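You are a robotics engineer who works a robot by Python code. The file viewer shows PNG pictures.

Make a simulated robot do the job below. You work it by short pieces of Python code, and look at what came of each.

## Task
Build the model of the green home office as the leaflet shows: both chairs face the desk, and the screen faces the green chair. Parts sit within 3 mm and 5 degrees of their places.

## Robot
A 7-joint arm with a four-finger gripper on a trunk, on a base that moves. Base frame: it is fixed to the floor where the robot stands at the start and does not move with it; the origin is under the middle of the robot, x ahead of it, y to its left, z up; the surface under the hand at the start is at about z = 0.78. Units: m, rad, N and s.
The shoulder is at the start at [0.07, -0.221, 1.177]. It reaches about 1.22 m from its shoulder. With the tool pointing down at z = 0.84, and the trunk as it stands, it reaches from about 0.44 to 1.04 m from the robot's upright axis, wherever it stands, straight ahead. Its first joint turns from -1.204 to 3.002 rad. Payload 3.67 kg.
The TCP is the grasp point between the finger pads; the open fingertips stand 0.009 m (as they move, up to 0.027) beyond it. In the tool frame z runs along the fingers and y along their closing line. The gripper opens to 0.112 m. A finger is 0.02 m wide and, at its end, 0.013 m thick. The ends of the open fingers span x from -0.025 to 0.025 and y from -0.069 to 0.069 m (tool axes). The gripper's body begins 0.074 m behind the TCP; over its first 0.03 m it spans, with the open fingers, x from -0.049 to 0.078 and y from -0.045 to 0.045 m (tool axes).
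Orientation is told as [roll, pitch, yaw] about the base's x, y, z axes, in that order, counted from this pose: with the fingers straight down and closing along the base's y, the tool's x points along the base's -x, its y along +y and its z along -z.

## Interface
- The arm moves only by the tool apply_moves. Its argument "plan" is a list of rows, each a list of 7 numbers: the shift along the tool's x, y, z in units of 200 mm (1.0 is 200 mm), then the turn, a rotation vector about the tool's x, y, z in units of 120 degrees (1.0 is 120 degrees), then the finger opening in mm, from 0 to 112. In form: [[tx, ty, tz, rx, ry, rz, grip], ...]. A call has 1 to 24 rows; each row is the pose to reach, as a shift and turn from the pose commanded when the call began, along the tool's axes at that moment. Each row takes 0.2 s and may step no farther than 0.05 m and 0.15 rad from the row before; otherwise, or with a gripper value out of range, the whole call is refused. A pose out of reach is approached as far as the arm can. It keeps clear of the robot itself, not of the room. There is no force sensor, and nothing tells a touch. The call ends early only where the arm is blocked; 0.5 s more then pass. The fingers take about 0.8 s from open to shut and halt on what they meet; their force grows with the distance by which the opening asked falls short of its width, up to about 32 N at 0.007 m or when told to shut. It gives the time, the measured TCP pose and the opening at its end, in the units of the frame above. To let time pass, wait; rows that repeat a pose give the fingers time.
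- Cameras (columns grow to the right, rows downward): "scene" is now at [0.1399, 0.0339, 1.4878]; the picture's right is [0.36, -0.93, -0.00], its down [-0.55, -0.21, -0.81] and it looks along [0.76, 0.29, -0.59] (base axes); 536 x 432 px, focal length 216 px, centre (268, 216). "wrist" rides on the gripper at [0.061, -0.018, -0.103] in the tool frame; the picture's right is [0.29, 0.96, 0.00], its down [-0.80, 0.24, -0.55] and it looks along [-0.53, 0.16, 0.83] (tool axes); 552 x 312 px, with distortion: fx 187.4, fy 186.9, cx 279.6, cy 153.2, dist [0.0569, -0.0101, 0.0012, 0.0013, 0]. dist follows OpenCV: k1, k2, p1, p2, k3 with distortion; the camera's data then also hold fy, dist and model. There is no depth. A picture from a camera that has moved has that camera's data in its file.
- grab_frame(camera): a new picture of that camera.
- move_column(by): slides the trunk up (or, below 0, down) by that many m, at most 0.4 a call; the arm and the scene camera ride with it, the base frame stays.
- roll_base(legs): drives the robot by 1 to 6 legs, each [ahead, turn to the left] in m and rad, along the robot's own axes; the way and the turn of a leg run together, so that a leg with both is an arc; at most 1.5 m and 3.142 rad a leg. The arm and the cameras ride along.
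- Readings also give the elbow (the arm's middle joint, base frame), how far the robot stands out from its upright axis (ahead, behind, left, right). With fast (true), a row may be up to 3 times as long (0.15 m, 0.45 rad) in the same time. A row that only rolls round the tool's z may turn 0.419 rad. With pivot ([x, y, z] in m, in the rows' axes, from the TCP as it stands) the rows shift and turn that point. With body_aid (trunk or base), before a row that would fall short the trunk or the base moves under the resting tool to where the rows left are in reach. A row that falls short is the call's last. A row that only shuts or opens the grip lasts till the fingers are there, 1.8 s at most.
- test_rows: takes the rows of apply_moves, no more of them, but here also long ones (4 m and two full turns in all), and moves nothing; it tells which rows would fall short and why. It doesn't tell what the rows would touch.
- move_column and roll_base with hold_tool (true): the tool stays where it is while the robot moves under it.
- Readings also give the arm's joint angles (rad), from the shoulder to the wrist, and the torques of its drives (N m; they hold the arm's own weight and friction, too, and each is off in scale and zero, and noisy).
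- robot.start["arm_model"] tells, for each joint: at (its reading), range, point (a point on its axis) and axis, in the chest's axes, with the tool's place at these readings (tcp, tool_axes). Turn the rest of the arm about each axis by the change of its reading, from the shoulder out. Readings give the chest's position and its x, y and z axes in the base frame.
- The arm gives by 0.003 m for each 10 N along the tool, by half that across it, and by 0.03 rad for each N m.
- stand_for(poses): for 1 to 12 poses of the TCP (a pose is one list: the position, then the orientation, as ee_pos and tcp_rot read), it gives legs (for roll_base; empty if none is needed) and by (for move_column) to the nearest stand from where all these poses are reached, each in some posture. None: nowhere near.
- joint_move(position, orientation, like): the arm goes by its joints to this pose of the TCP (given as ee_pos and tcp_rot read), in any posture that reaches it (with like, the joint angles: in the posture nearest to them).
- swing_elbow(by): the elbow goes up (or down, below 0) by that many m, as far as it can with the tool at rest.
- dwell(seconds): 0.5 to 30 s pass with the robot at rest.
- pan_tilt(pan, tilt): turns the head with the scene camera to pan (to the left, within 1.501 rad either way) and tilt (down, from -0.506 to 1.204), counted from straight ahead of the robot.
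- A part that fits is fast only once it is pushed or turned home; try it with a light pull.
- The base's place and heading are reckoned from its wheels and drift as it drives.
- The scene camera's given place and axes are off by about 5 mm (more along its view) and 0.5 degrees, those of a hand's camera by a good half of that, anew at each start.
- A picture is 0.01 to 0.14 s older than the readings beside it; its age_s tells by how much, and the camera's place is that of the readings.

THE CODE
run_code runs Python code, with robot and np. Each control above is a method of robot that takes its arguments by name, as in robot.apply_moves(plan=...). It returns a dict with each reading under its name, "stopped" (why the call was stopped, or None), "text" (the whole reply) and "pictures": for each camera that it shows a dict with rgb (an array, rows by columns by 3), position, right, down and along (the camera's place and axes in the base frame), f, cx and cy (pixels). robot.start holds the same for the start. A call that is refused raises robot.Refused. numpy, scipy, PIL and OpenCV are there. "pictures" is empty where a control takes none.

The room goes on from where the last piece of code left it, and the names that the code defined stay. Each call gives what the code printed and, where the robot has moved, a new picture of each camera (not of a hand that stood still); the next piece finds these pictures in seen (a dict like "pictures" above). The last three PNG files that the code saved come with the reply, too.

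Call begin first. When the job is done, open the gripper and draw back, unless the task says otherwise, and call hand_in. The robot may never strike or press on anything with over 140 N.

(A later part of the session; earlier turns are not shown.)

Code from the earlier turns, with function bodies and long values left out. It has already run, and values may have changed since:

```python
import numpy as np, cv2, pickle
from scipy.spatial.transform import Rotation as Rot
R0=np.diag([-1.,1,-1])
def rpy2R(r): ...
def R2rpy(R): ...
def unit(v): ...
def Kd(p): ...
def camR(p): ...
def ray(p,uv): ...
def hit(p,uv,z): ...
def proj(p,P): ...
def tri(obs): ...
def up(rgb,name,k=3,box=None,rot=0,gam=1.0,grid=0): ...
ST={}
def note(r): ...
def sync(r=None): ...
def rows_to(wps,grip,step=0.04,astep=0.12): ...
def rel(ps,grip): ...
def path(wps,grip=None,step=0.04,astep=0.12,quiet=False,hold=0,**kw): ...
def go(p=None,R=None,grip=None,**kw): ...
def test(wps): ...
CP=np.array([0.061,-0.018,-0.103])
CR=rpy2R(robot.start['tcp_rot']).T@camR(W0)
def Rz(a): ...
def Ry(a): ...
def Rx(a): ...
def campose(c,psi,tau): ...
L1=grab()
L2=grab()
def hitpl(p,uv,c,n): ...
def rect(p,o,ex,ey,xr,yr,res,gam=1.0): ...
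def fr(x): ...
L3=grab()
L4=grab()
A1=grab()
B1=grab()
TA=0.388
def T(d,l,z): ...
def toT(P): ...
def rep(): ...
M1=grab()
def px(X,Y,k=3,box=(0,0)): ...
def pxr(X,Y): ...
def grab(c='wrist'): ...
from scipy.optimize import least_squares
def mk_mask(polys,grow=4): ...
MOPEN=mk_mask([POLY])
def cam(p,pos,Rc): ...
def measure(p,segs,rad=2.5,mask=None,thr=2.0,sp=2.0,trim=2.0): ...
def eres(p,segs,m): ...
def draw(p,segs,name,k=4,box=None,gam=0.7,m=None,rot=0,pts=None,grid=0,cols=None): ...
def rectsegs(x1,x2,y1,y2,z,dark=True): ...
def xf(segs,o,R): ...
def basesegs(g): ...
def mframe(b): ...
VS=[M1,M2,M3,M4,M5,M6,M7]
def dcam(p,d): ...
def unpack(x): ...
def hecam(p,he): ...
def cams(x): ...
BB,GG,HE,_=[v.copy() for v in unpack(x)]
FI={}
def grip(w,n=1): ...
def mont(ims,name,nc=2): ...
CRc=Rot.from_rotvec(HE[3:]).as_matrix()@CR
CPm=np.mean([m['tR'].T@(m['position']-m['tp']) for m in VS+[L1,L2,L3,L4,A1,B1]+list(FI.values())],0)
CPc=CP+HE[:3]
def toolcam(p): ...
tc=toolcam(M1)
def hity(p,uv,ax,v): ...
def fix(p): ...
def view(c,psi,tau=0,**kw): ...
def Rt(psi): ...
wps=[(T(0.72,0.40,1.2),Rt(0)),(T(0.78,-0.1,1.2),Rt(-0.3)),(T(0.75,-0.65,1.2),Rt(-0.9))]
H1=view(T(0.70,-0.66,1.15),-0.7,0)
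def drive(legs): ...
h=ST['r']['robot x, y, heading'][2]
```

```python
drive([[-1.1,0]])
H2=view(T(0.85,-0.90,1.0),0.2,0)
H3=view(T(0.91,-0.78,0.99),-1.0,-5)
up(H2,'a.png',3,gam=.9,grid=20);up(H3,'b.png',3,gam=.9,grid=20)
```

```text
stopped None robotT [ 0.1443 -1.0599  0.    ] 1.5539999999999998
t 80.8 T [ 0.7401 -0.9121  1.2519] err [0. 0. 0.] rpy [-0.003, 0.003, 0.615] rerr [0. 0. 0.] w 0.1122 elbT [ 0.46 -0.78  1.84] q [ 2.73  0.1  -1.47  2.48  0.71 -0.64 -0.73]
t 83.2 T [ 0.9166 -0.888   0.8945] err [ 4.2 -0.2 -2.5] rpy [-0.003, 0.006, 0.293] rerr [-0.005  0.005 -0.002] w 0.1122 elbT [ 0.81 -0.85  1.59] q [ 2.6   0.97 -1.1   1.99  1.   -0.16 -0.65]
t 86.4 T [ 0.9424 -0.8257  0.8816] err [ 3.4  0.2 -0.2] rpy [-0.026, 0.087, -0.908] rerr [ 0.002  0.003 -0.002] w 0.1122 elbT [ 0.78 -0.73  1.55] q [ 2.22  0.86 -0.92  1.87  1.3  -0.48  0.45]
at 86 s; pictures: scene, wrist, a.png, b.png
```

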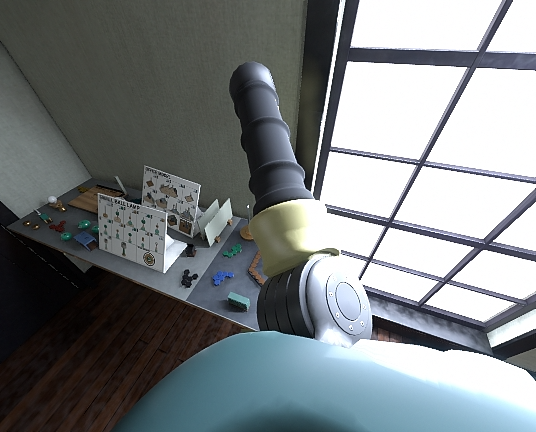

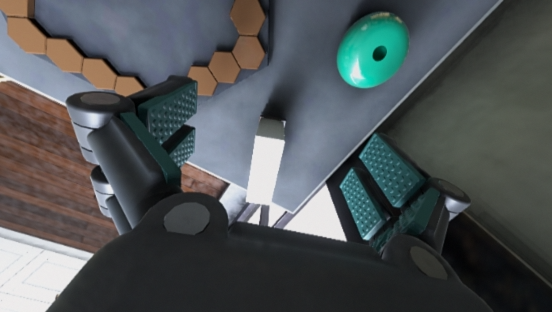

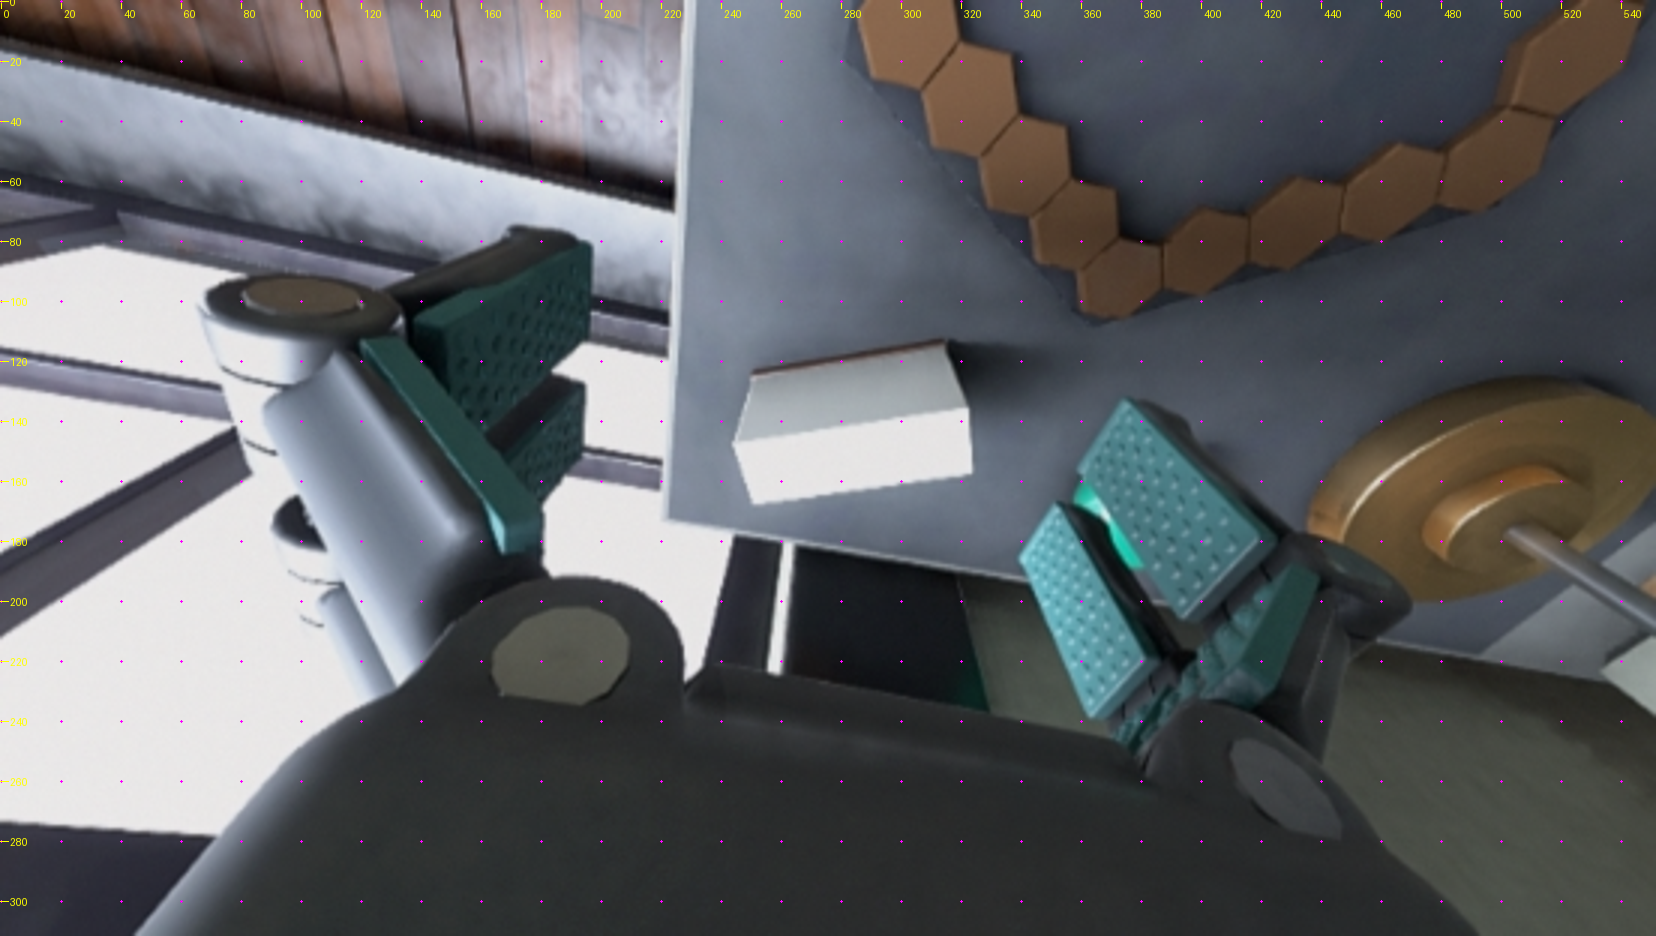

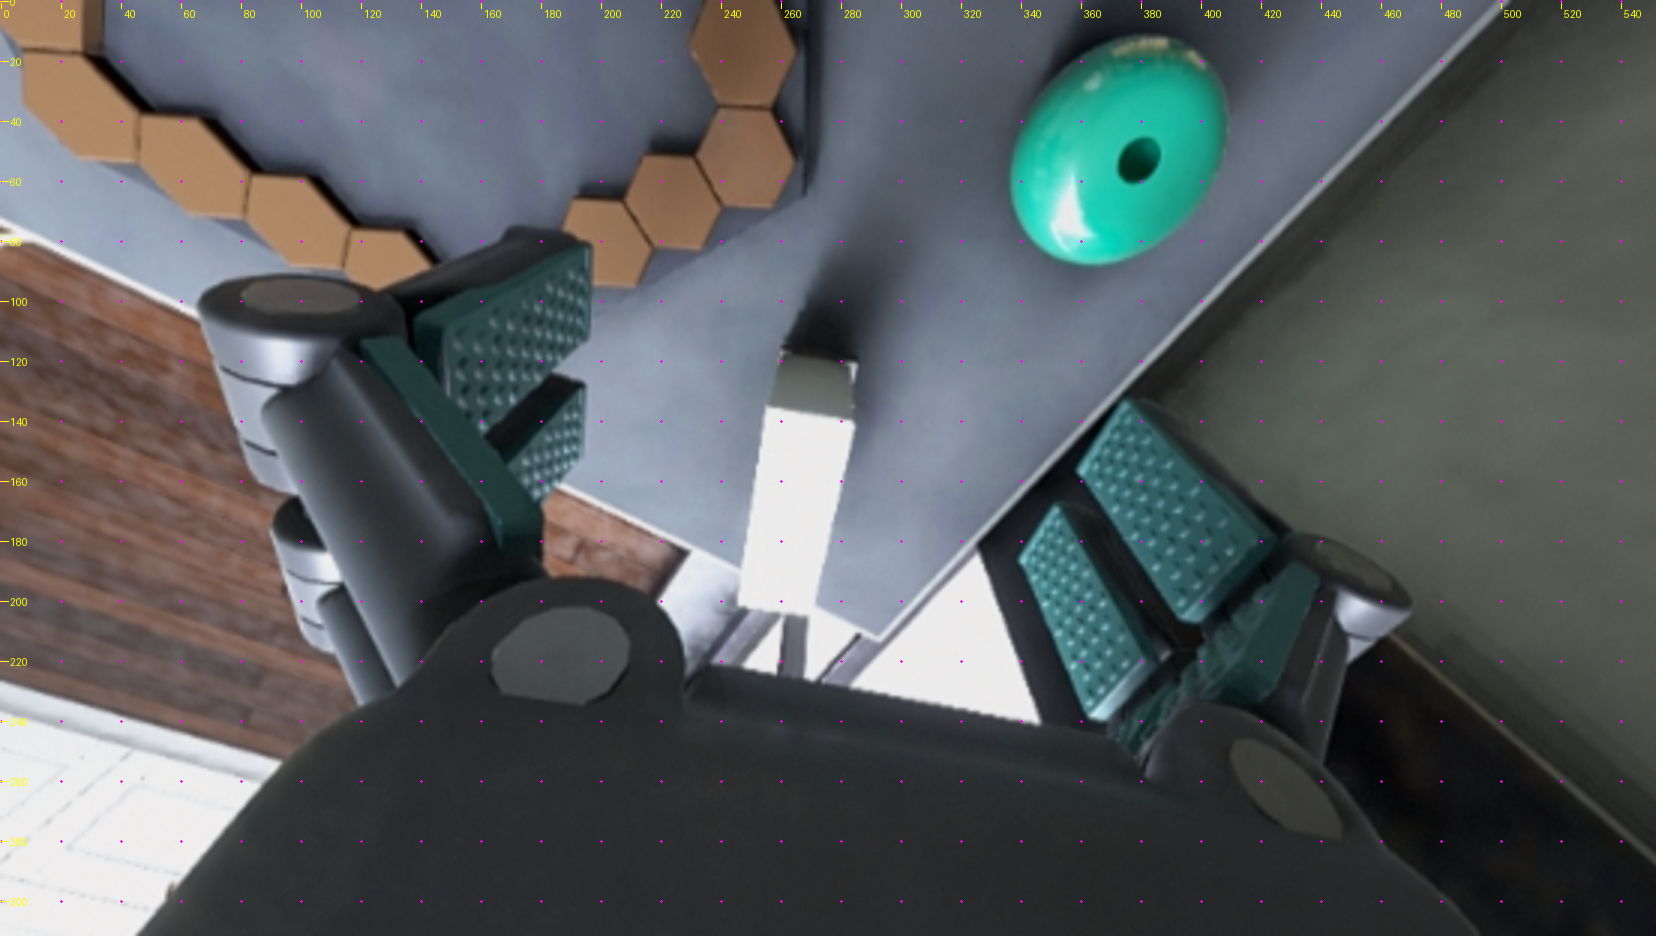

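```python
src4=r'''
def boxsegs(b):
    x1,x2,y1,y2,z1,z2=b[:6]
    S=rectsegs(x1,x2,y1,y2,z2,False)+rectsegs(x1,x2,y1,y2,z1,False)
    S+=[(np.array([x,y,z1]),np.array([x,y,z2]),0) for x,y in[(x1,y1),(x2,y1),(x2,y2),(x1,y2)]]
    return S
def occl(P,c,boxes,e=0.0003):
    # P, c in the object frame; True where a box hides the point
    h=np.zeros(len(P),bool); D=P-c; D[np.abs(D)<1e-9]=1e-9
    for b in boxes:
        lo=np.array(b[0:6:2])+e;hi=np.array(b[1:6:2])-e
        t1=(lo-c)/D;t2=(hi-c)/D
        tn=np.minimum(t1,t2).max(1);tf=np.maximum(t1,t2).min(1)
        h|=(tn<tf)&(tn<1)&(tf>0)
    return h
def fingerboxes(w):
    zt=np.interp(w,[0,.03,.05,.08,.112],[.024,.0243,.0235,.019,.007]); B=[]
    for s in(1,-1):
        for x1,x2 in((.005,.025),(-.025,-.005)):
            y=sorted([s*(w/2),s*(w/2+.015)]); B.append([x1-.001,x2+.001,y[0]-.0005,y[1]+.0005,zt-.048,zt+.003])
            y=sorted([s*(w/2+.001),s*(w/2+.026)]); B.append([x1-.003,x2+.003,y[0],y[1],zt-.070,zt-.040])
            for f in np.linspace(0,1,6):
                yc=s*((w/2+.013)*(1-f)+.028*f); zc=(zt-.056)*(1-f)-.088*f
                B.append([x1-.002,x2+.002,yc-.016,yc+.016,zc-.008,zc+.008])
    return B
_MK={}
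def fmask(w,grow=2):
    key=(round(w,3),grow)
    if key not in _MK:
        if w>0.108: _MK[key]=MOPEN
        else:
            tc=toolcam(M1); U,V=np.meshgrid(np.arange(552.),np.arange(312.))
            r=ray(tc,np.c_[U.ravel(),V.ravel()]); m=occl(CPc+r*0.5,CPc,fingerboxes(w),0).reshape(312,552)
            body=np.array([(136,936),(290,750),(358,705),(420,660),(470,610),(545,575),(600,574),(660,598),(685,660),(712,660),(1110,735),(1200,700),(1290,720),(1400,860),(1480,936)])/3
            _MK[key]=(cv2.dilate(m.astype(np.uint8),np.ones((2*grow+1,)*2,np.uint8))>0)|mk_mask([body])
    return _MK[key]
def vismeas(c,segs,boxes,o,R,rad,mask,**kw):
    m=measure(c,xf(segs,o,R),rad,mask,**kw)
    if len(m) and boxes:
        i=m[:,0].astype(int); P=np.array([segs[j][0]+t*(segs[j][1]-segs[j][0]) for j,t in zip(i,m[:,1])])
        m=m[~occl(P,R.T@(c['position']-o),boxes)]
    return m
def vissegs(c,segs,boxes,o,R):
    out=[]; cc=R.T@(c['position']-o)
    for s in segs:
        if s is None: continue
        t=np.linspace(0,1,21); P=s[0]+t[:,None]*(s[1]-s[0]); h=occl((P[1:]+P[:-1])/2,cc,boxes) if boxes else np.zeros(20,bool)
        out+=[(o+R@P[j],o+R@P[j+1],0) for j in range(20) if not h[j]]
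    return out
def fitobj(views,model,x0,sig,rads=(4,3,2,1.5),sp=(.0006,.0012),skip=None,masks=None,**kw):
    """model(x)->(o,R,segs,boxes); x0,sig dicts; views each get a small pose correction"""
    keys=[k for k in x0 if sig.get(k,0)>0]; v0=np.array([x0[k] for k in keys]); sg=np.array([sig[k] for k in keys]); n=len(keys)
    sd=np.array([sp[0]]*3+[sp[1]]*3); z=np.zeros(n+6*len(views))
    def un(z):
        x=dict(x0); x.update(zip(keys,v0+z[:n]*sg)); return x,[dcam(p,z[n+6*i:n+6*i+6]*sd) for i,p in enumerate(views)]
    for rad in rads:
        x,cs=un(z); o,R,S,Bx=model(x)
        ms=[vismeas(c,S,Bx,o,R,rad,(masks[i] if masks else fmask(c['w'])),**kw) for i,c in enumerate(cs)]
        if skip: ms=[m[~np.isin(m[:,0],skip.get(i,[]))] for i,m in enumerate(ms)]
        def res(z):
            x,cs=un(z); o,R,S,Bx=model(x); S=xf(S,o,R)
            e=np.concatenate([eres(c,S,m) for c,m in zip(cs,ms)]); s=0.3 if rad<2.5 else 0.8
            e=np.sign(e)*s*np.sqrt(np.log1p((e/s)**2))/0.5
            return np.r_[e,z]
        f=least_squares(res,z,method='lm' if len(res(z))>len(z) else 'trf',max_nfev=60*len(z)); z=f.x
    x,cs=un(z); o,R,S,Bx=model(x)
    sdv=np.sqrt(np.diag(np.linalg.inv(f.jac.T@f.jac)))[:n]*sg
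    print(' '.join('%s=%.1f(%.1f)'%(k,x[k]*1000,s*1000) for k,s in zip(keys,sdv)))
    print('n',[len(m) for m in ms],'med',[round(float(np.median(np.abs(eres(c,xf(S,o,R),m)))),2) if len(m) else None for c,m in zip(cs,ms)],'dcam max',np.abs(z[n:]).max().round(1) if len(z)>n else 0)
    return x,cs,ms
def showfit(cs,model,x,name,ms=None,k=None,pad=14,gam=0.8,size=760,nc=2,lines=True):
    o,R,S,Bx=model(x); ims=[]
    for i,c in enumerate(cs):
        uv=proj(c,np.array([o+R@q for s in S if s is not None for q in s[:2]])); lo=np.clip(uv.min(0)-pad,0,[540,300]);hi=np.clip(uv.max(0)+pad,12,[552,312])
        box=(int(lo[0]),int(lo[1]),int(hi[0]),int(hi[1])); kk=k or min(12,int(size/max(box[2]-box[0],box[3]-box[1])))
        ims.append(draw(c,vissegs(c,S,Bx,o,R) if lines else [],None,kk,box,gam,m=ms[i] if ms else None,grid=10))
    mont(ims,name,min(nc,len(ims)))
'''
open('helpers4.py','w').write(src4); exec(src4)
for a,b_ in [((968,407),(766,405)),((973,473),(855,421)),((753,504),(812,616)),((733,443),(738,603)),((946,340),(782,349))]:
    P,e=tri([(H2,px(*a)),(H3,px(*b_))]); print(toT(P),e)
```

```text
[ 0.9277 -0.8447  0.8381] [array([ 0.1, -0.2]), array([0.1, 0.2])]
[ 0.9521 -0.835   0.838 ] [array([-0. ,  0.1]), array([-0. , -0.1])]
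[ 0.981  -0.9078  0.8376] [array([-0.2,  0.3]), array([-0.2, -0.3])]
[ 0.9562 -0.9171  0.8374] [array([ 0.1, -0.1]), array([0.1, 0.1])]
[ 0.9267 -0.8442  0.7844] [array([-0.4,  0.5]), array([-0.4, -0.5])]
at 86 s; pictures: none, as the robot has not moved
```

```python
def cabmodel(x):
    o=T(x['d'],x['l'],x['z']); R=Rz(TA+x['a'])@Ry(x.get('ry',0))@Rx(x.get('rx',0))
    B=[[-x['Lp']/2,x['Lp']/2,-x['Wp']/2,x['Wp']/2,0,x['hp']],[-x['L']/2,x['L']/2,x['y1'],x['y2'],x['hp'],x['H']]]
    return o,R,boxsegs(B[0])+boxsegs(B[1]),B
go(T(0.954,-0.876,0.90),Rt(-1.194),grip=60,hold=3)
H4=fix(grab())
x0=dict(d=.9542,l=-.876,z=.78,a=-1.194,Lp=.079,Wp=.029,hp=.004,L=.078,y1=-.0131,y2=.0131,H=.058)
sg=dict(d=.003,l=.003,z=.003,a=.03,Lp=.002,Wp=.002,hp=.002,L=.002,y1=.002,y2=.002,H=.003)
SH,cs,ms=fitobj([H2,H3,H4],cabmodel,x0,sg,rads=(3,2,1.5,1.2))
showfit(cs,cabmodel,SH,'a.png',ms,gam=1); showfit(cs,cabmodel,SH,'b.png',lines=False,gam=1)
```

```text
t 88.5 T [ 0.9572 -0.8758  0.8965] err [ 3.2  0.2 -3.5] rpy [-0.002, -0.001, -0.809] rerr [-0.002  0.001 -0.003] w 0.0602 elbT [ 0.78 -0.73  1.55] q [ 2.21  0.86 -0.99  1.87  1.28 -0.46  0.34]
d=955.6(0.5) l=-875.9(0.4) z=784.4(1.2) a=-1200.9(1.6) Lp=78.3(0.5) Wp=28.9(0.3) hp=0.3(0.3) L=78.3(0.4) y1=-14.5(0.2) y2=12.3(0.2) H=53.3(0.5)
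n [214, 154, 276] med [0.08, 0.17, 0.15] dcam max 0.6
at 88 s; pictures: scene, wrist, a.png, b.png
```

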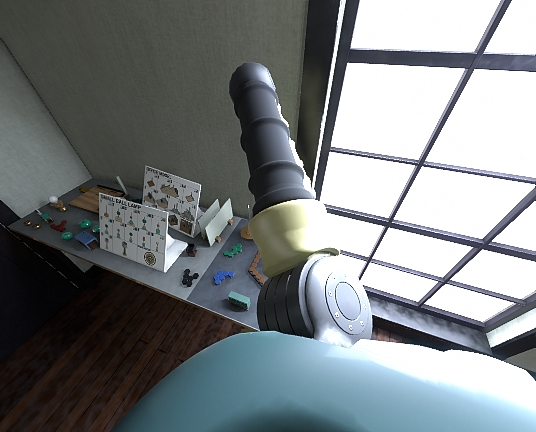

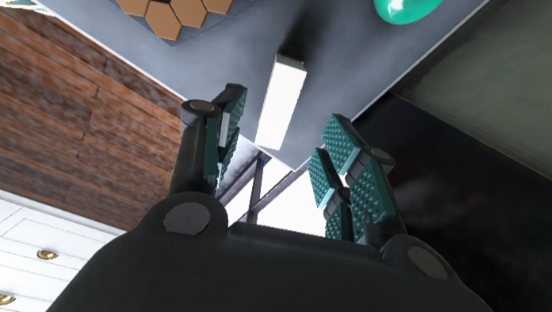

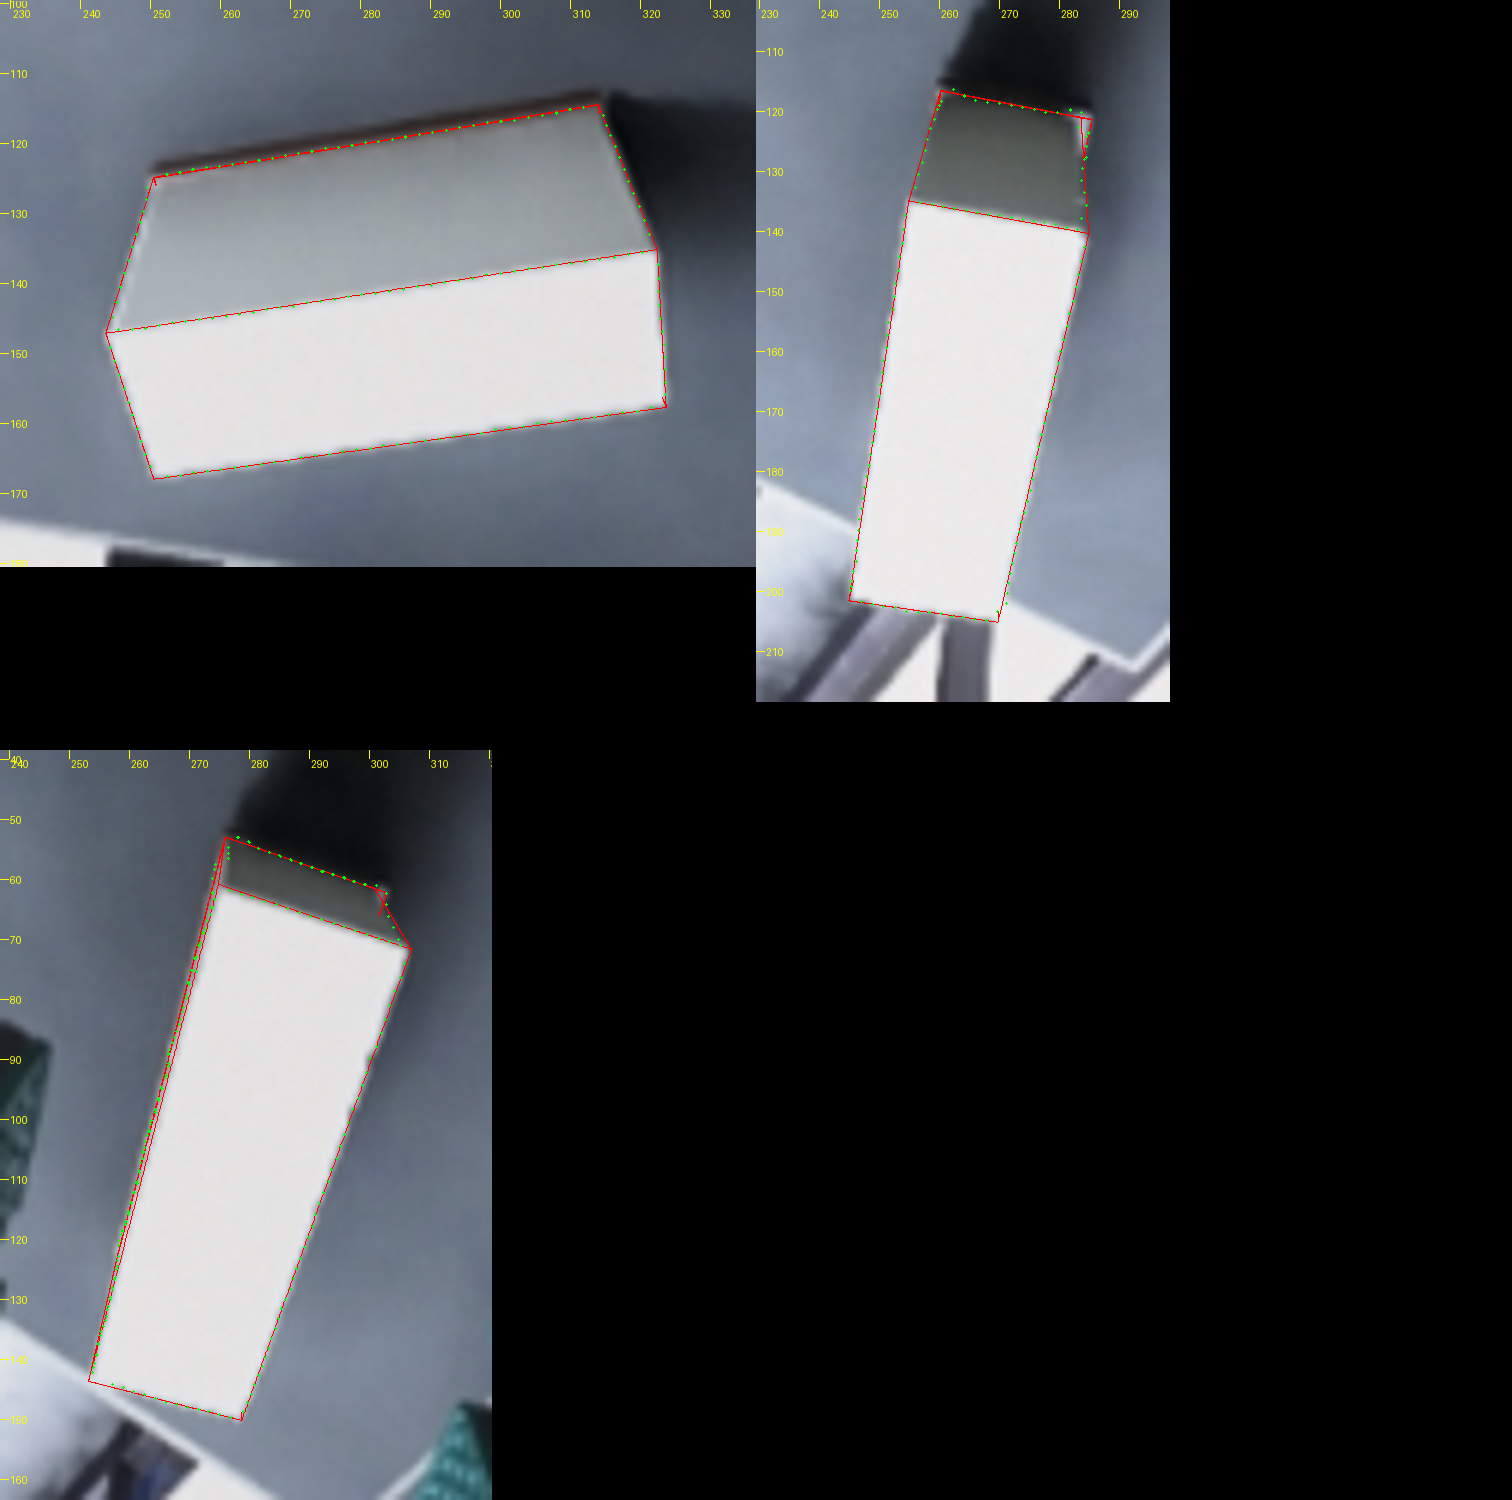

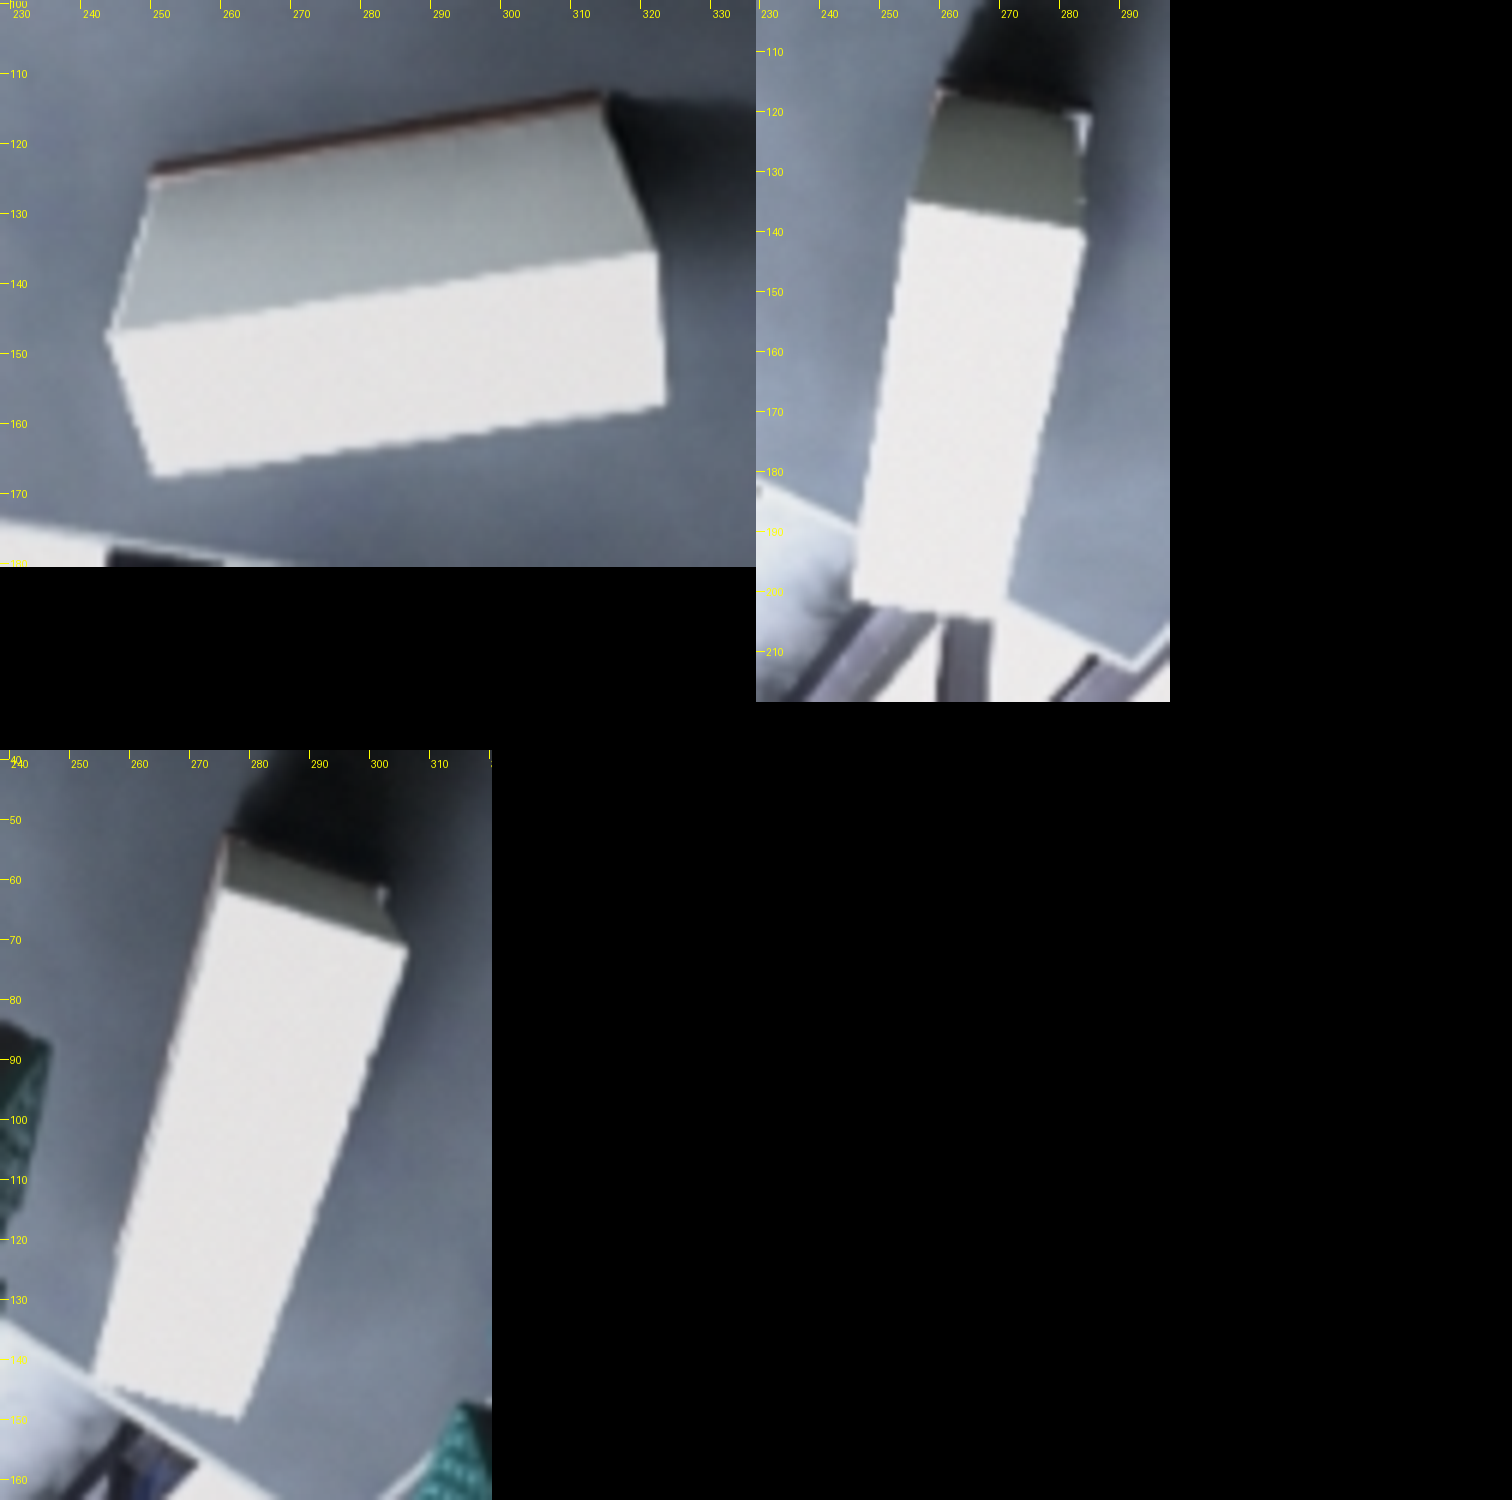

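```python
def toolof(c):
    R=camR(c)@CRc.T; return c['position']-R@CPc,R
def sync_cam(c):
    p,R=toolof(c); print('resync mm',np.round(toT(p-ST['cp'])*1000,1),np.round(Rot.from_matrix(R@ST['cR'].T).as_rotvec(),4)); ST['cp'],ST['cR']=p,R
sync_cam(cs[2])
o,R,S,Bx=cabmodel(SH)
tgt=o+R@[-0.003,0,0]; tgt[2]=0.835
go(tgt,Rt(SH['a']),grip=60,step=0.02)
H5=fix(grab())
x1,cs,ms=fitobj([H5],cabmodel,SH,dict(d=.002,l=.002,z=.002,a=.01),rads=(3,2,1.5))
p,Rr=toolof(cs[0]); o,R,S,Bx=cabmodel(x1); print('obj in tool',Rr.T@(o-p)*1000,Rot.from_matrix(Rr.T@R@R0).as_rotvec())
showfit(cs,cabmodel,x1,'a.png',ms,gam=1,pad=40)
```

```text
resync mm [ 3.6  0.5 -2.8] [-0.0036  0.0009 -0.0026]
t 90.5 T [ 0.9535 -0.8736  0.8394] err [-1.  -0.5  4.4] rpy [0.0, -0.003, -0.809] rerr [-0.002 -0.002  0.004] w 0.0602 elbT [ 0.81 -0.77  1.53] q [ 2.24  0.96 -0.91  1.87  1.36 -0.31  0.22]
d=954.1(0.6) l=-875.6(0.6) z=785.2(0.6) a=-1199.9(1.9)
n [323] med [0.13] dcam max 1.0
obj in tool [-2.3015 -0.535  54.2734] [0.0011 0.0029 0.0023]
at 91 s; pictures: scene, wrist, a.png
```

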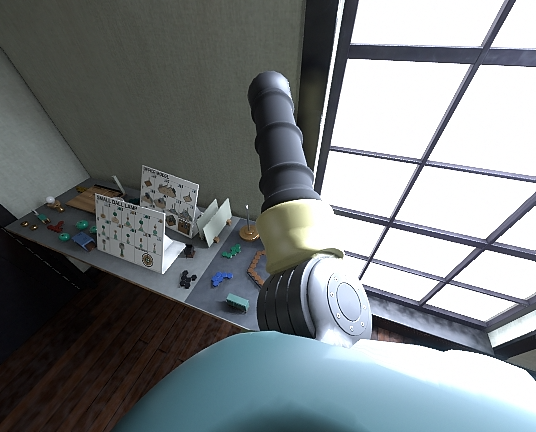

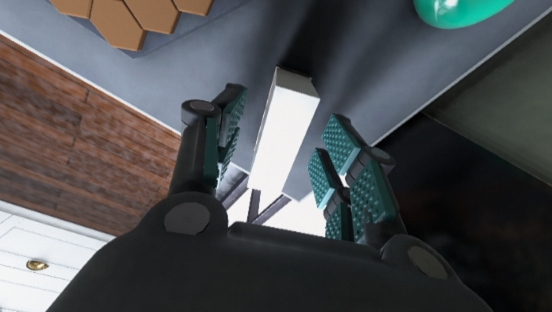

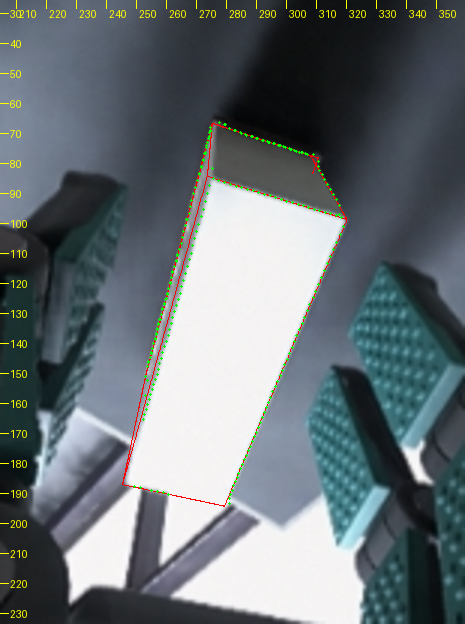

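```python
for i in range(2):
    go(hold=4); print(ST['r']['chest position'])
go(ST['cp']-[0,0,0.003],hold=3)
for w in (45,34,30,27,24,18): grip(w)
H6=fix(grab()); rep()
```

```text
t 92.4 T [ 0.9561 -0.8735  0.8368] err [ 1.6 -0.4  1.8] rpy [0.004, 0.0, -0.806] rerr [ 0.003 -0.003  0.007] w 0.0602 elbT [ 0.81 -0.76  1.51] q [ 2.19  0.97 -0.88  1.83  1.32 -0.34  0.27]
[0.542, -0.9197, 1.3735]
t 94.1 T [ 0.9559 -0.8743  0.8377] err [ 1.4 -1.3  2.7] rpy [0.002, 0.0, -0.808] rerr [ 0.001 -0.001  0.005] w 0.0602 elbT [ 0.81 -0.76  1.52] q [ 2.21  0.96 -0.89  1.85  1.34 -0.32  0.25]
[0.5485, -0.9182, 1.3745]
t 95.0 T [ 0.9563 -0.8748  0.8339] err [ 1.8 -1.8  1.9] rpy [0.004, 0.0, -0.808] rerr [ 0.003 -0.003  0.005] w 0.0602 elbT [ 0.81 -0.76  1.51] q [ 2.2   0.97 -0.88  1.84  1.34 -0.32  0.25]
grip 45 -> 0.045 None
grip 34 -> 0.0339 None
grip 30 -> 0.0301 None
grip 27 -> 0.0268 None
grip 24 -> 0.0258 None
grip 18 -> 0.0258 None
t 99.2 T [ 0.955  -0.8742  0.8346] err [ 0.5 -1.2  2.6] rpy [0.006, 0.005, -0.811] rerr [ 0.008 -0.001  0.002] w 0.0258 elbT [ 0.82 -0.77  1.52] q [ 2.22  0.97 -0.89  1.84  1.34 -0.32  0.24]
at 99 s; pictures: scene, wrist
```

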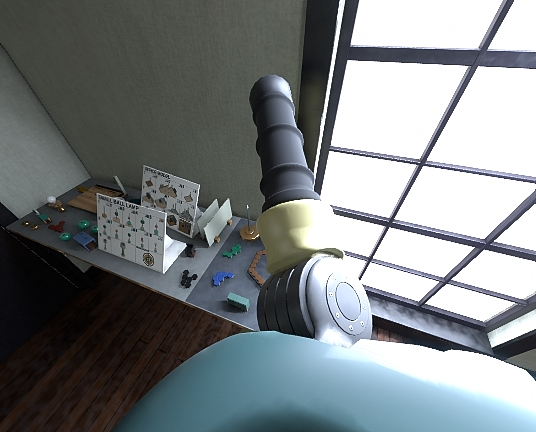

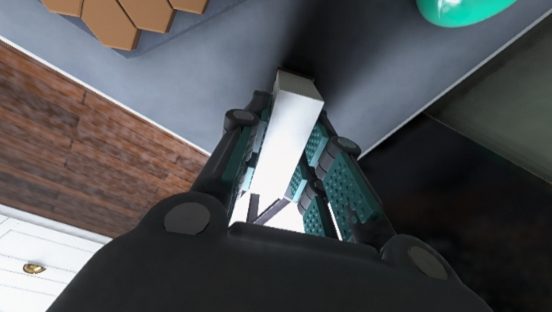

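```python
go(ST['cp']+[0,0,0.04],step=0.01)
go(T(0.88,-0.876,0.98))
def watch(n,dt=0.5,rows=False):
    for i in range(n):
        r=note(robot.apply_moves(plan=[[0,0,0,0,0,0,ST['g']]]*2) if rows else robot.dwell(seconds=dt))
        print(r['time'],np.round(toT(ST['p']-ST['cp'])*1000,1),np.round(Rot.from_matrix(ST['R']@ST['cR'].T).as_rotvec(),3),np.round(toT(r['chest position']),4),r['chest axes'][2],r['robot x, y, heading'],r['joint angles'])
watch(8); print(); watch(6,rows=True)
```

```text
t 101.4 T [ 0.9549 -0.8737  0.8742] err [ 0.4 -0.7  2.2] rpy [0.006, 0.004, -0.811] rerr [ 0.007 -0.002  0.002] w 0.0258 elbT [ 0.8  -0.75  1.54] q [ 2.23  0.91 -0.96  1.87  1.31 -0.39  0.29]
t 103.7 T [ 0.8888 -0.8767  0.9783] err [ 8.8 -0.7 -1.7] rpy [0.006, 0.004, -0.811] rerr [ 0.007 -0.002  0.002] w 0.0258 elbT [ 0.73 -0.73  1.64] q [ 2.4   0.7  -1.12  2.13  1.38 -0.42  0.2 ]
104.2 [ 3.3 -0.6  1.1] [ 0.008 -0.004  0.004] [ 0.1412 -1.0568  1.3728] [-0.0014, -0.0003, 1.0] [0.5344, -0.9262, 1.942] [2.386, 0.712, -1.115, 2.11, 1.354, -0.433, 0.227]
104.7 [11.  -1.9 -3.8] [ 0.004 -0.     0.003] [ 0.1514 -1.0571  1.3747] [0.0055, 0.0024, 1.0] [0.5344, -0.9262, 1.942] [2.389, 0.712, -1.117, 2.114, 1.358, -0.429, 0.223]
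105.2 [ 5.5 -0.3 -0.4] [ 0.007 -0.003  0.001] [ 0.1446 -1.0577  1.3729] [0.0016, 0.0008, 1.0] [0.5344, -0.9262, 1.942] [2.389, 0.71, -1.117, 2.114, 1.358, -0.429, 0.223]
105.7 [10.  -1.3 -3.1] [ 0.003 -0.     0.003] [ 0.147  -1.0569  1.3738] [0.0029, 0.0015, 1.0] [0.5344, -0.9262, 1.942] [2.382, 0.716, -1.115, 2.107, 1.351, -0.435, 0.23]
106.2 [ 6.3 -0.2 -0.6] [ 0.007 -0.003  0.005] [ 0.144  -1.0567  1.3722] [0.0006, 0.0005, 1.0] [0.5344, -0.9262, 1.942] [2.386, 0.714, -1.115, 2.108, 1.353, -0.433, 0.229]
106.7 [ 9.1 -1.2 -4. ] [ 0.007 -0.002  0.003] [ 0.1466 -1.0568  1.3733] [0.002, 0.0012, 1.0] [0.5344, -0.9262, 1.942] [2.382, 0.716, -1.115, 2.105, 1.351, -0.435, 0.23]
107.2 [ 7.1 -0.8 -2.2] [ 0.006 -0.004  0.002] [ 0.1444 -1.0571  1.3731] [0.0005, 0.0004, 1.0] [0.5344, -0.9262, 1.942] [2.382, 0.716, -1.114, 2.105, 1.351, -0.436, 0.232]
107.8 [ 7.1 -0.8 -2. ] [ 0.006 -0.004  0.002] [ 0.1442 -1.057   1.3731] [0.0003, 0.0003, 1.0] [0.5344, -0.9262, 1.942] [2.382, 0.716, -1.114, 2.105, 1.351, -0.436, 0.232]

109.2 [ 0.9 -0.2  2.9] [ 0.008 -0.002  0.001] [ 0.1446 -1.0572  1.3731] [0.0006, 0.0003, 1.0] [0.5344, -0.9262, 1.942] [2.393, 0.703, -1.119, 2.124, 1.356, -0.431, 0.225]
109.6 [ 1.1 -0.1  2.7] [ 0.007 -0.002  0.003] [ 0.1447 -1.0571  1.3731] [0.0007, 0.0004, 1.0] [0.5344, -0.9262, 1.942] [2.393, 0.703, -1.119, 2.122, 1.356, -0.431, 0.225]
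110.1 [1.2 0.  2.6] [ 0.006 -0.001  0.002] [ 0.1447 -1.057   1.3731] [0.0007, 0.0005, 1.0] [0.5344, -0.9262, 1.942] [2.393, 0.703, -1.119, 2.122, 1.356, -0.431, 0.225]
110.6 [1.2 0.  2.6] [ 0.006 -0.001  0.002] [ 0.1447 -1.057   1.3731] [0.0007, 0.0005, 1.0] [0.5344, -0.9262, 1.942] [2.393, 0.703, -1.119, 2.122, 1.356, -0.431, 0.225]
111.1 [ 1.1 -0.1  2.6] [ 0.006 -0.001  0.002] [ 0.1447 -1.057   1.3731] [0.0007, 0.0005, 1.0] [0.5344, -0.9262, 1.942] [2.393, 0.703, -1.119, 2.122, 1.356, -0.431, 0.225]
111.6 [1.2 0.  2.6] [ 0.008 -0.004  0.002] [ 0.1447 -1.057   1.3731] [0.0007, 0.0005, 1.0] [0.5344, -0.9262, 1.942] [2.393, 0.703, -1.119, 2.122, 1.356, -0.431, 0.225]
at 112 s; pictures: scene, wrist
```

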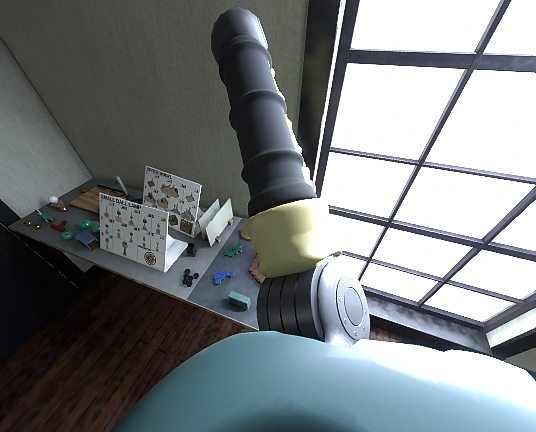

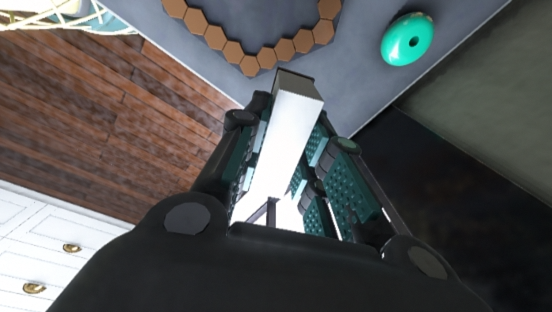

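```python
src5=r'''
def rows_to(wps,grip,step=0.04,astep=0.12):
    p0,Ra=ST['cp'],ST['cR']; out=[]
    for p,R in wps:
        rv=Rot.from_matrix(Ra.T@R).as_rotvec(); dist=np.linalg.norm(p-p0)
        n=max(1,int(np.ceil(1.58*max(dist/step,np.linalg.norm(rv)/astep)-1e-9)))
        if dist>0.006: n=max(n,6)
        for i in range(1,n+1):
            f=0.5-0.5*np.cos(np.pi*i/n)
            out.append((p0+(p-p0)*f,Ra@Rot.from_rotvec(rv*f).as_matrix()))
        p0,Ra=p,R
    return out
def path(wps,grip=None,step=0.035,astep=0.12,quiet=False,hold=0,tol=0.02,**kw):
    if grip is None: grip=ST['g']
    W=[];lp,lR=ST['cp'].copy(),ST['cR'].copy()
    for p,R in wps:
        lp=np.array(p,float) if p is not None else lp; lR=R if R is not None else lR; W.append((lp,lR))
    ps=rows_to(W,grip,step,astep); ps+= [ps[-1]]*hold
    while ps:
        n=min(len(ps),24)
        while n>1 and max(np.linalg.norm(Rot.from_matrix(ST['cR'].T@R).as_rotvec()) for _,R in ps[:n])>2.6: n-=1
        ch,ps=ps[:n],ps[n:]
        r=note(robot.apply_moves(plan=rel(ch,grip),**kw)); ST['g']=grip
        ST['cp'],ST['cR']=ch[-1][0].copy(),ch[-1][1].copy()
        if r['stopped'] or np.linalg.norm(ST['p']-ST['cp'])>tol:
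            print('!!! STOP/short:',r['stopped'],toT(ST['p']),toT(ST['cp'])); print(r['text']); sync(); raise RuntimeError('stopped')
    if not quiet: rep()
    return r
def test(wps):
    ps=[(np.array(p,float),R) for p,R in wps]
    r=robot.test_rows(plan=rel(ps,ST['g'])); print(r['text'] if isinstance(r,dict) else r); return r
def calm(mx=10):
    last=None
    for i in range(mx):
        r=note(robot.dwell(seconds=0.7 if i else 1.0)); c=np.array(r['chest position'])
        if last is not None and np.abs(c-last).max()<0.00025: break
        last=c
def settle(q=False):
    calm(); note(robot.apply_moves(plan=[[0,0,0,0,0,0,float(ST['g'])]]*3)); calm()
    if not q: rep()
def view(c,psi,tau=0,**kw):
    p,R=campose(c,TA+psi,np.radians(tau)); go(p,R,quiet=True,**kw); calm(); rep(); return fix(grab())
def handcam(p):
    R=Rt(0); return cam(p,R@CPc,R@CRc)
def inhand(imgs,model,x,sig=None,**kw):
    sig=sig or dict(d=.002,l=.001,z=.002,a=.01,rx=.005,ry=.01)
    x=dict(x); x.setdefault('rx',0); x.setdefault('ry',0)
    return fitobj([handcam(p) for p in imgs],model,x,sig,sp=(1e-6,1e-6),**kw)
def tohand(x,c):
    p,R=toolof(c); o=T(x['d'],x['l'],x['z']); Ro=Rz(TA+x['a'])@Ry(x.get('ry',0))@Rx(x.get('rx',0))
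    M=Rt(0)@R.T; y=dict(x); y['d'],y['l'],y['z']=toT(M@(o-p)); y['a'],y['ry'],y['rx']=Rot.from_matrix(Rz(-TA)@M@Ro).as_euler('ZYX'); return y
def objintool(x):
    o=T(x['d'],x['l'],x['z']); Ro=Rz(TA+x['a'])@Ry(x.get('ry',0))@Rx(x.get('rx',0)); return Rt(0).T@o,Rt(0).T@Ro
def toolfor(x,o,Ro):
    ot,Rto=objintool(x); R=Ro@Rto.T; return o-R@ot,R
'''
open('helpers5.py','w').write(src5); exec(src5)
SH.update(z=SH['z']-0.0047,hp=0.005,H=SH['H']+0.0047)
x1.update(z=x1['z']-0.0047,hp=0.005,H=SH['H'])
y0=tohand(x1,H6); print(y0)
H7=fix(grab())
def shm(x):
    o,R,S,B=cabmodel(x); S[4:8]=[None]*4; S[8:12]=[None]*4; return o,R,S,B
YS,cs,ms=inhand([H6,H7],shm,y0,rads=(3,2,1.5))
showfit(cs,shm,YS,'a.png',ms,gam=1,pad=30)
```

```text
{'d': np.float64(0.0009569951312693835), 'l': np.float64(-0.0016977153034509586), 'z': np.float64(-0.05441039076157393), 'a': np.float64(-0.0017090670172316069), 'Lp': np.float64(0.07827004152299628), 'Wp': np.float64(0.028913179692475394), 'hp': 0.005, 'L': np.float64(0.07829330070097401), 'y1': np.float64(-0.014533481617191278), 'y2': np.float64(0.012273337480253188), 'H': np.float64(0.057986188262436796), 'ry': np.float64(-0.004216284287471117), 'rx': np.float64(-0.005504535099659315)}
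d=0.2(0.1) l=0.6(0.1) z=-53.1(0.3) a=9.2(2.7) ry=28.8(1.2) rx=1.5(3.0)
n [68, 108] med [0.28, 0.09] dcam max 0.0
at 112 s; pictures: a.png
```

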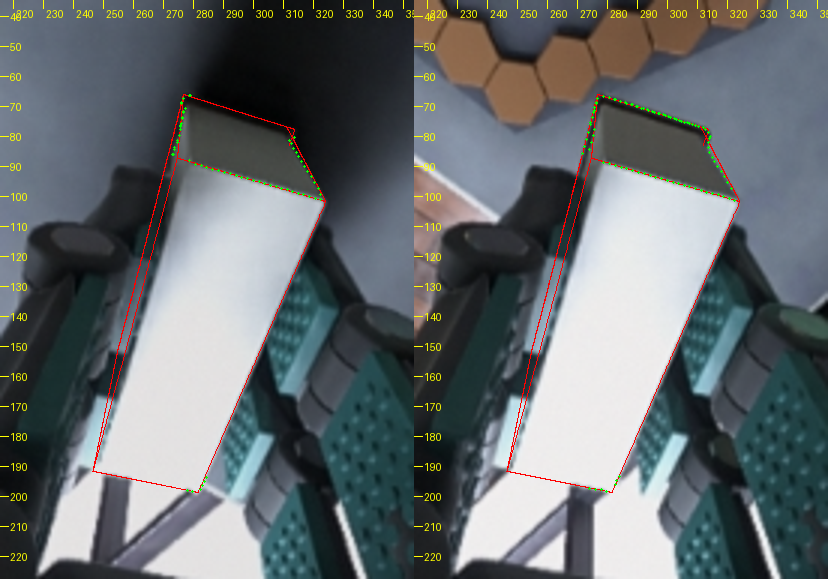

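```python
mont([draw(h,[],None,10,(262,55,335,135),gam=.7,grid=10) for h in (H5,H7)],'a.png')
draw(H7,[],'b.png',6,(225,55,345,215),gam=1.2,grid=10)
```

```text
at 112 s; pictures: a.png, b.png
```

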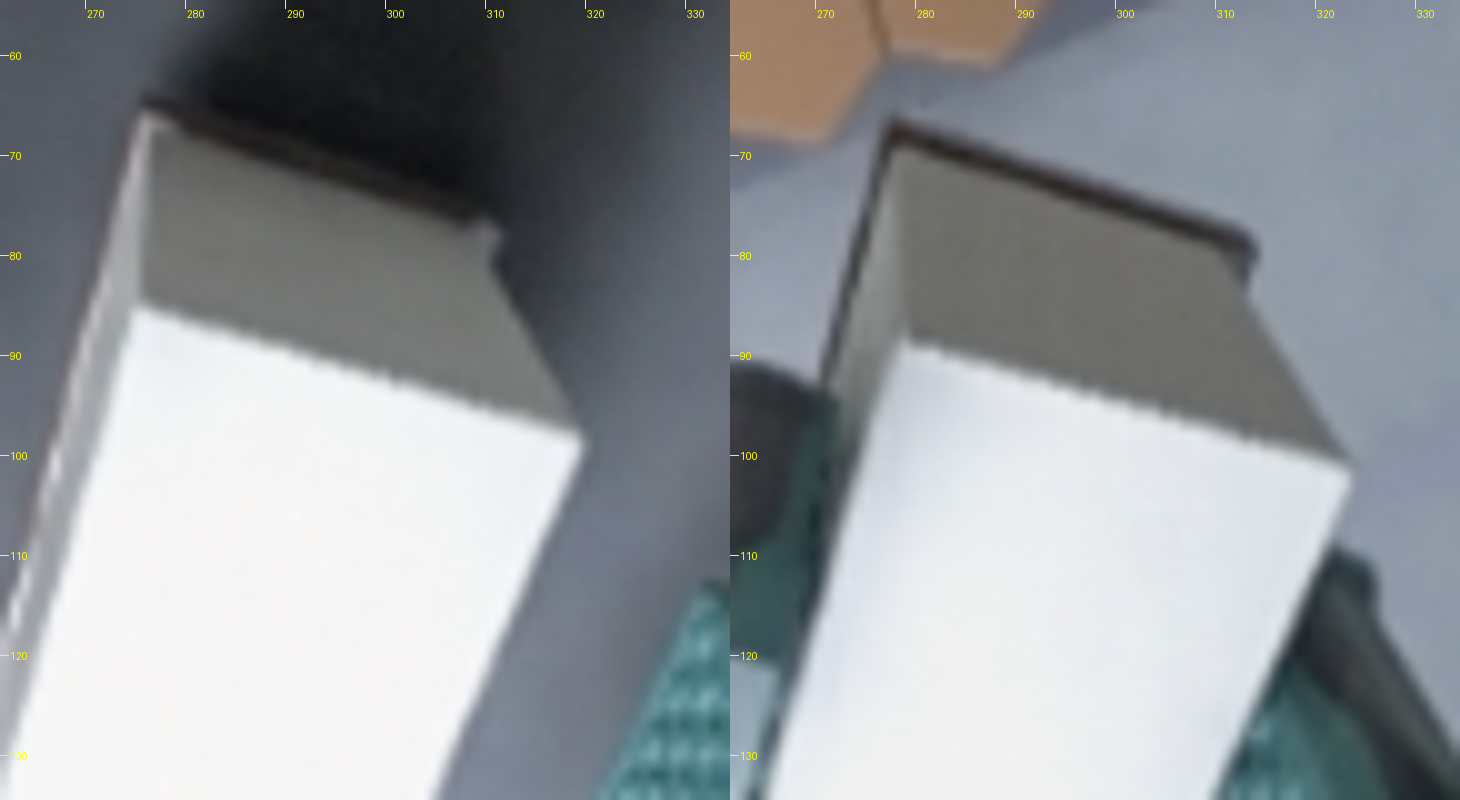

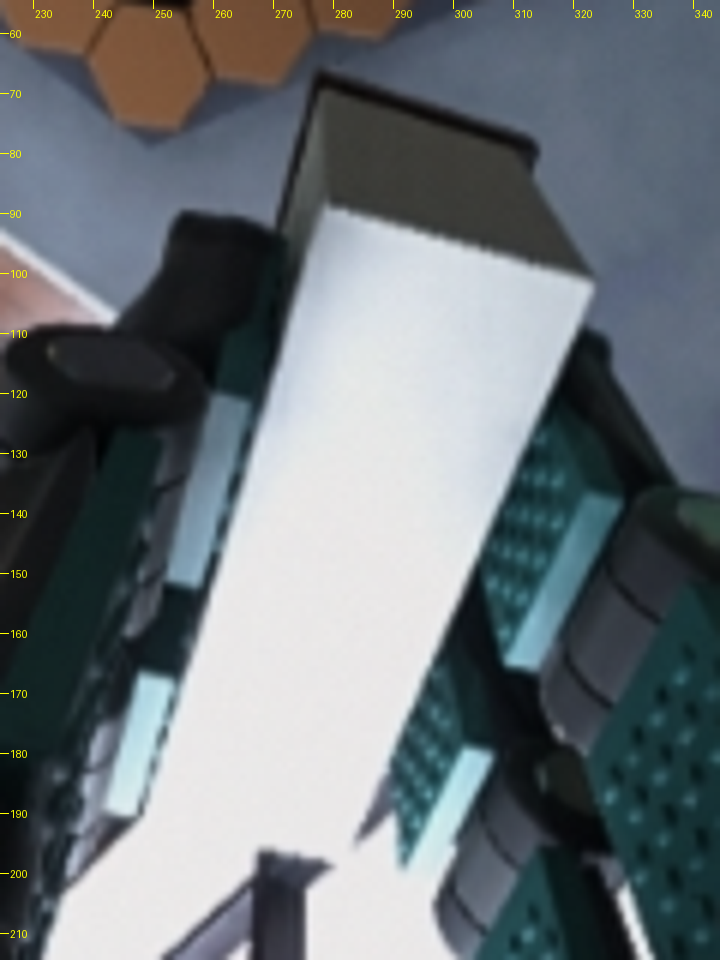

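```python
def shm(x):
    o,R,S,B=cabmodel(x); S[0:4]=[None]*4; S[8:12]=[None]*4; return o,R,S,B
x0=dict(SH); x0.update(Lp=.0785,L=.0775,Wp=.0288,y1=-.0136,y2=.0122,d=.955)
SH,cs,ms=fitobj([H2,H3,H4,H5],shm,x0,dict(d=.002,l=.002,z=.002,a=.01,Lp=.001,Wp=.0005,hp=.001,L=.001,y1=.0005,y2=.0005,H=.002),rads=(2,1.2,1.0))
showfit(cs,shm,SH,'b.png',ms,gam=.8)
y0=dict(SH); y0.update({k:tohand(SH,cs[3])[k] for k in('d','l','z','a','rx','ry')}); y0.update(l=0.0006,z=-.0545,d=.001,ry=0,rx=0,a=0)
NOM=np.zeros((312,552),bool)
YS,cs,ms=inhand([H7],shm,y0,rads=(2.5,1.5,1.0),masks=[mk_mask([[(240,88),(271,92),(262,120),(240,200),(200,200)]],1)])
showfit(cs,shm,YS,'a.png',ms,gam=1,pad=10,k=7)
```

```text
d=955.1(0.4) l=-875.7(0.4) z=784.0(0.9) a=-1199.2(1.3) Lp=77.9(0.4) Wp=28.8(0.3) hp=1.4(0.5) L=78.3(0.3) y1=-14.4(0.2) y2=12.3(0.2) H=54.0(0.5)
n [181, 139, 227, 261] med [0.11, 0.15, 0.15, 0.13] dcam max 1.7
d=0.3(0.1) l=0.7(0.1) z=-49.3(0.2) a=12.2(1.6) rx=0.9(2.0) ry=28.8(1.4)
n [217] med [0.12] dcam max 0.0
at 112 s; pictures: b.png, a.png
```

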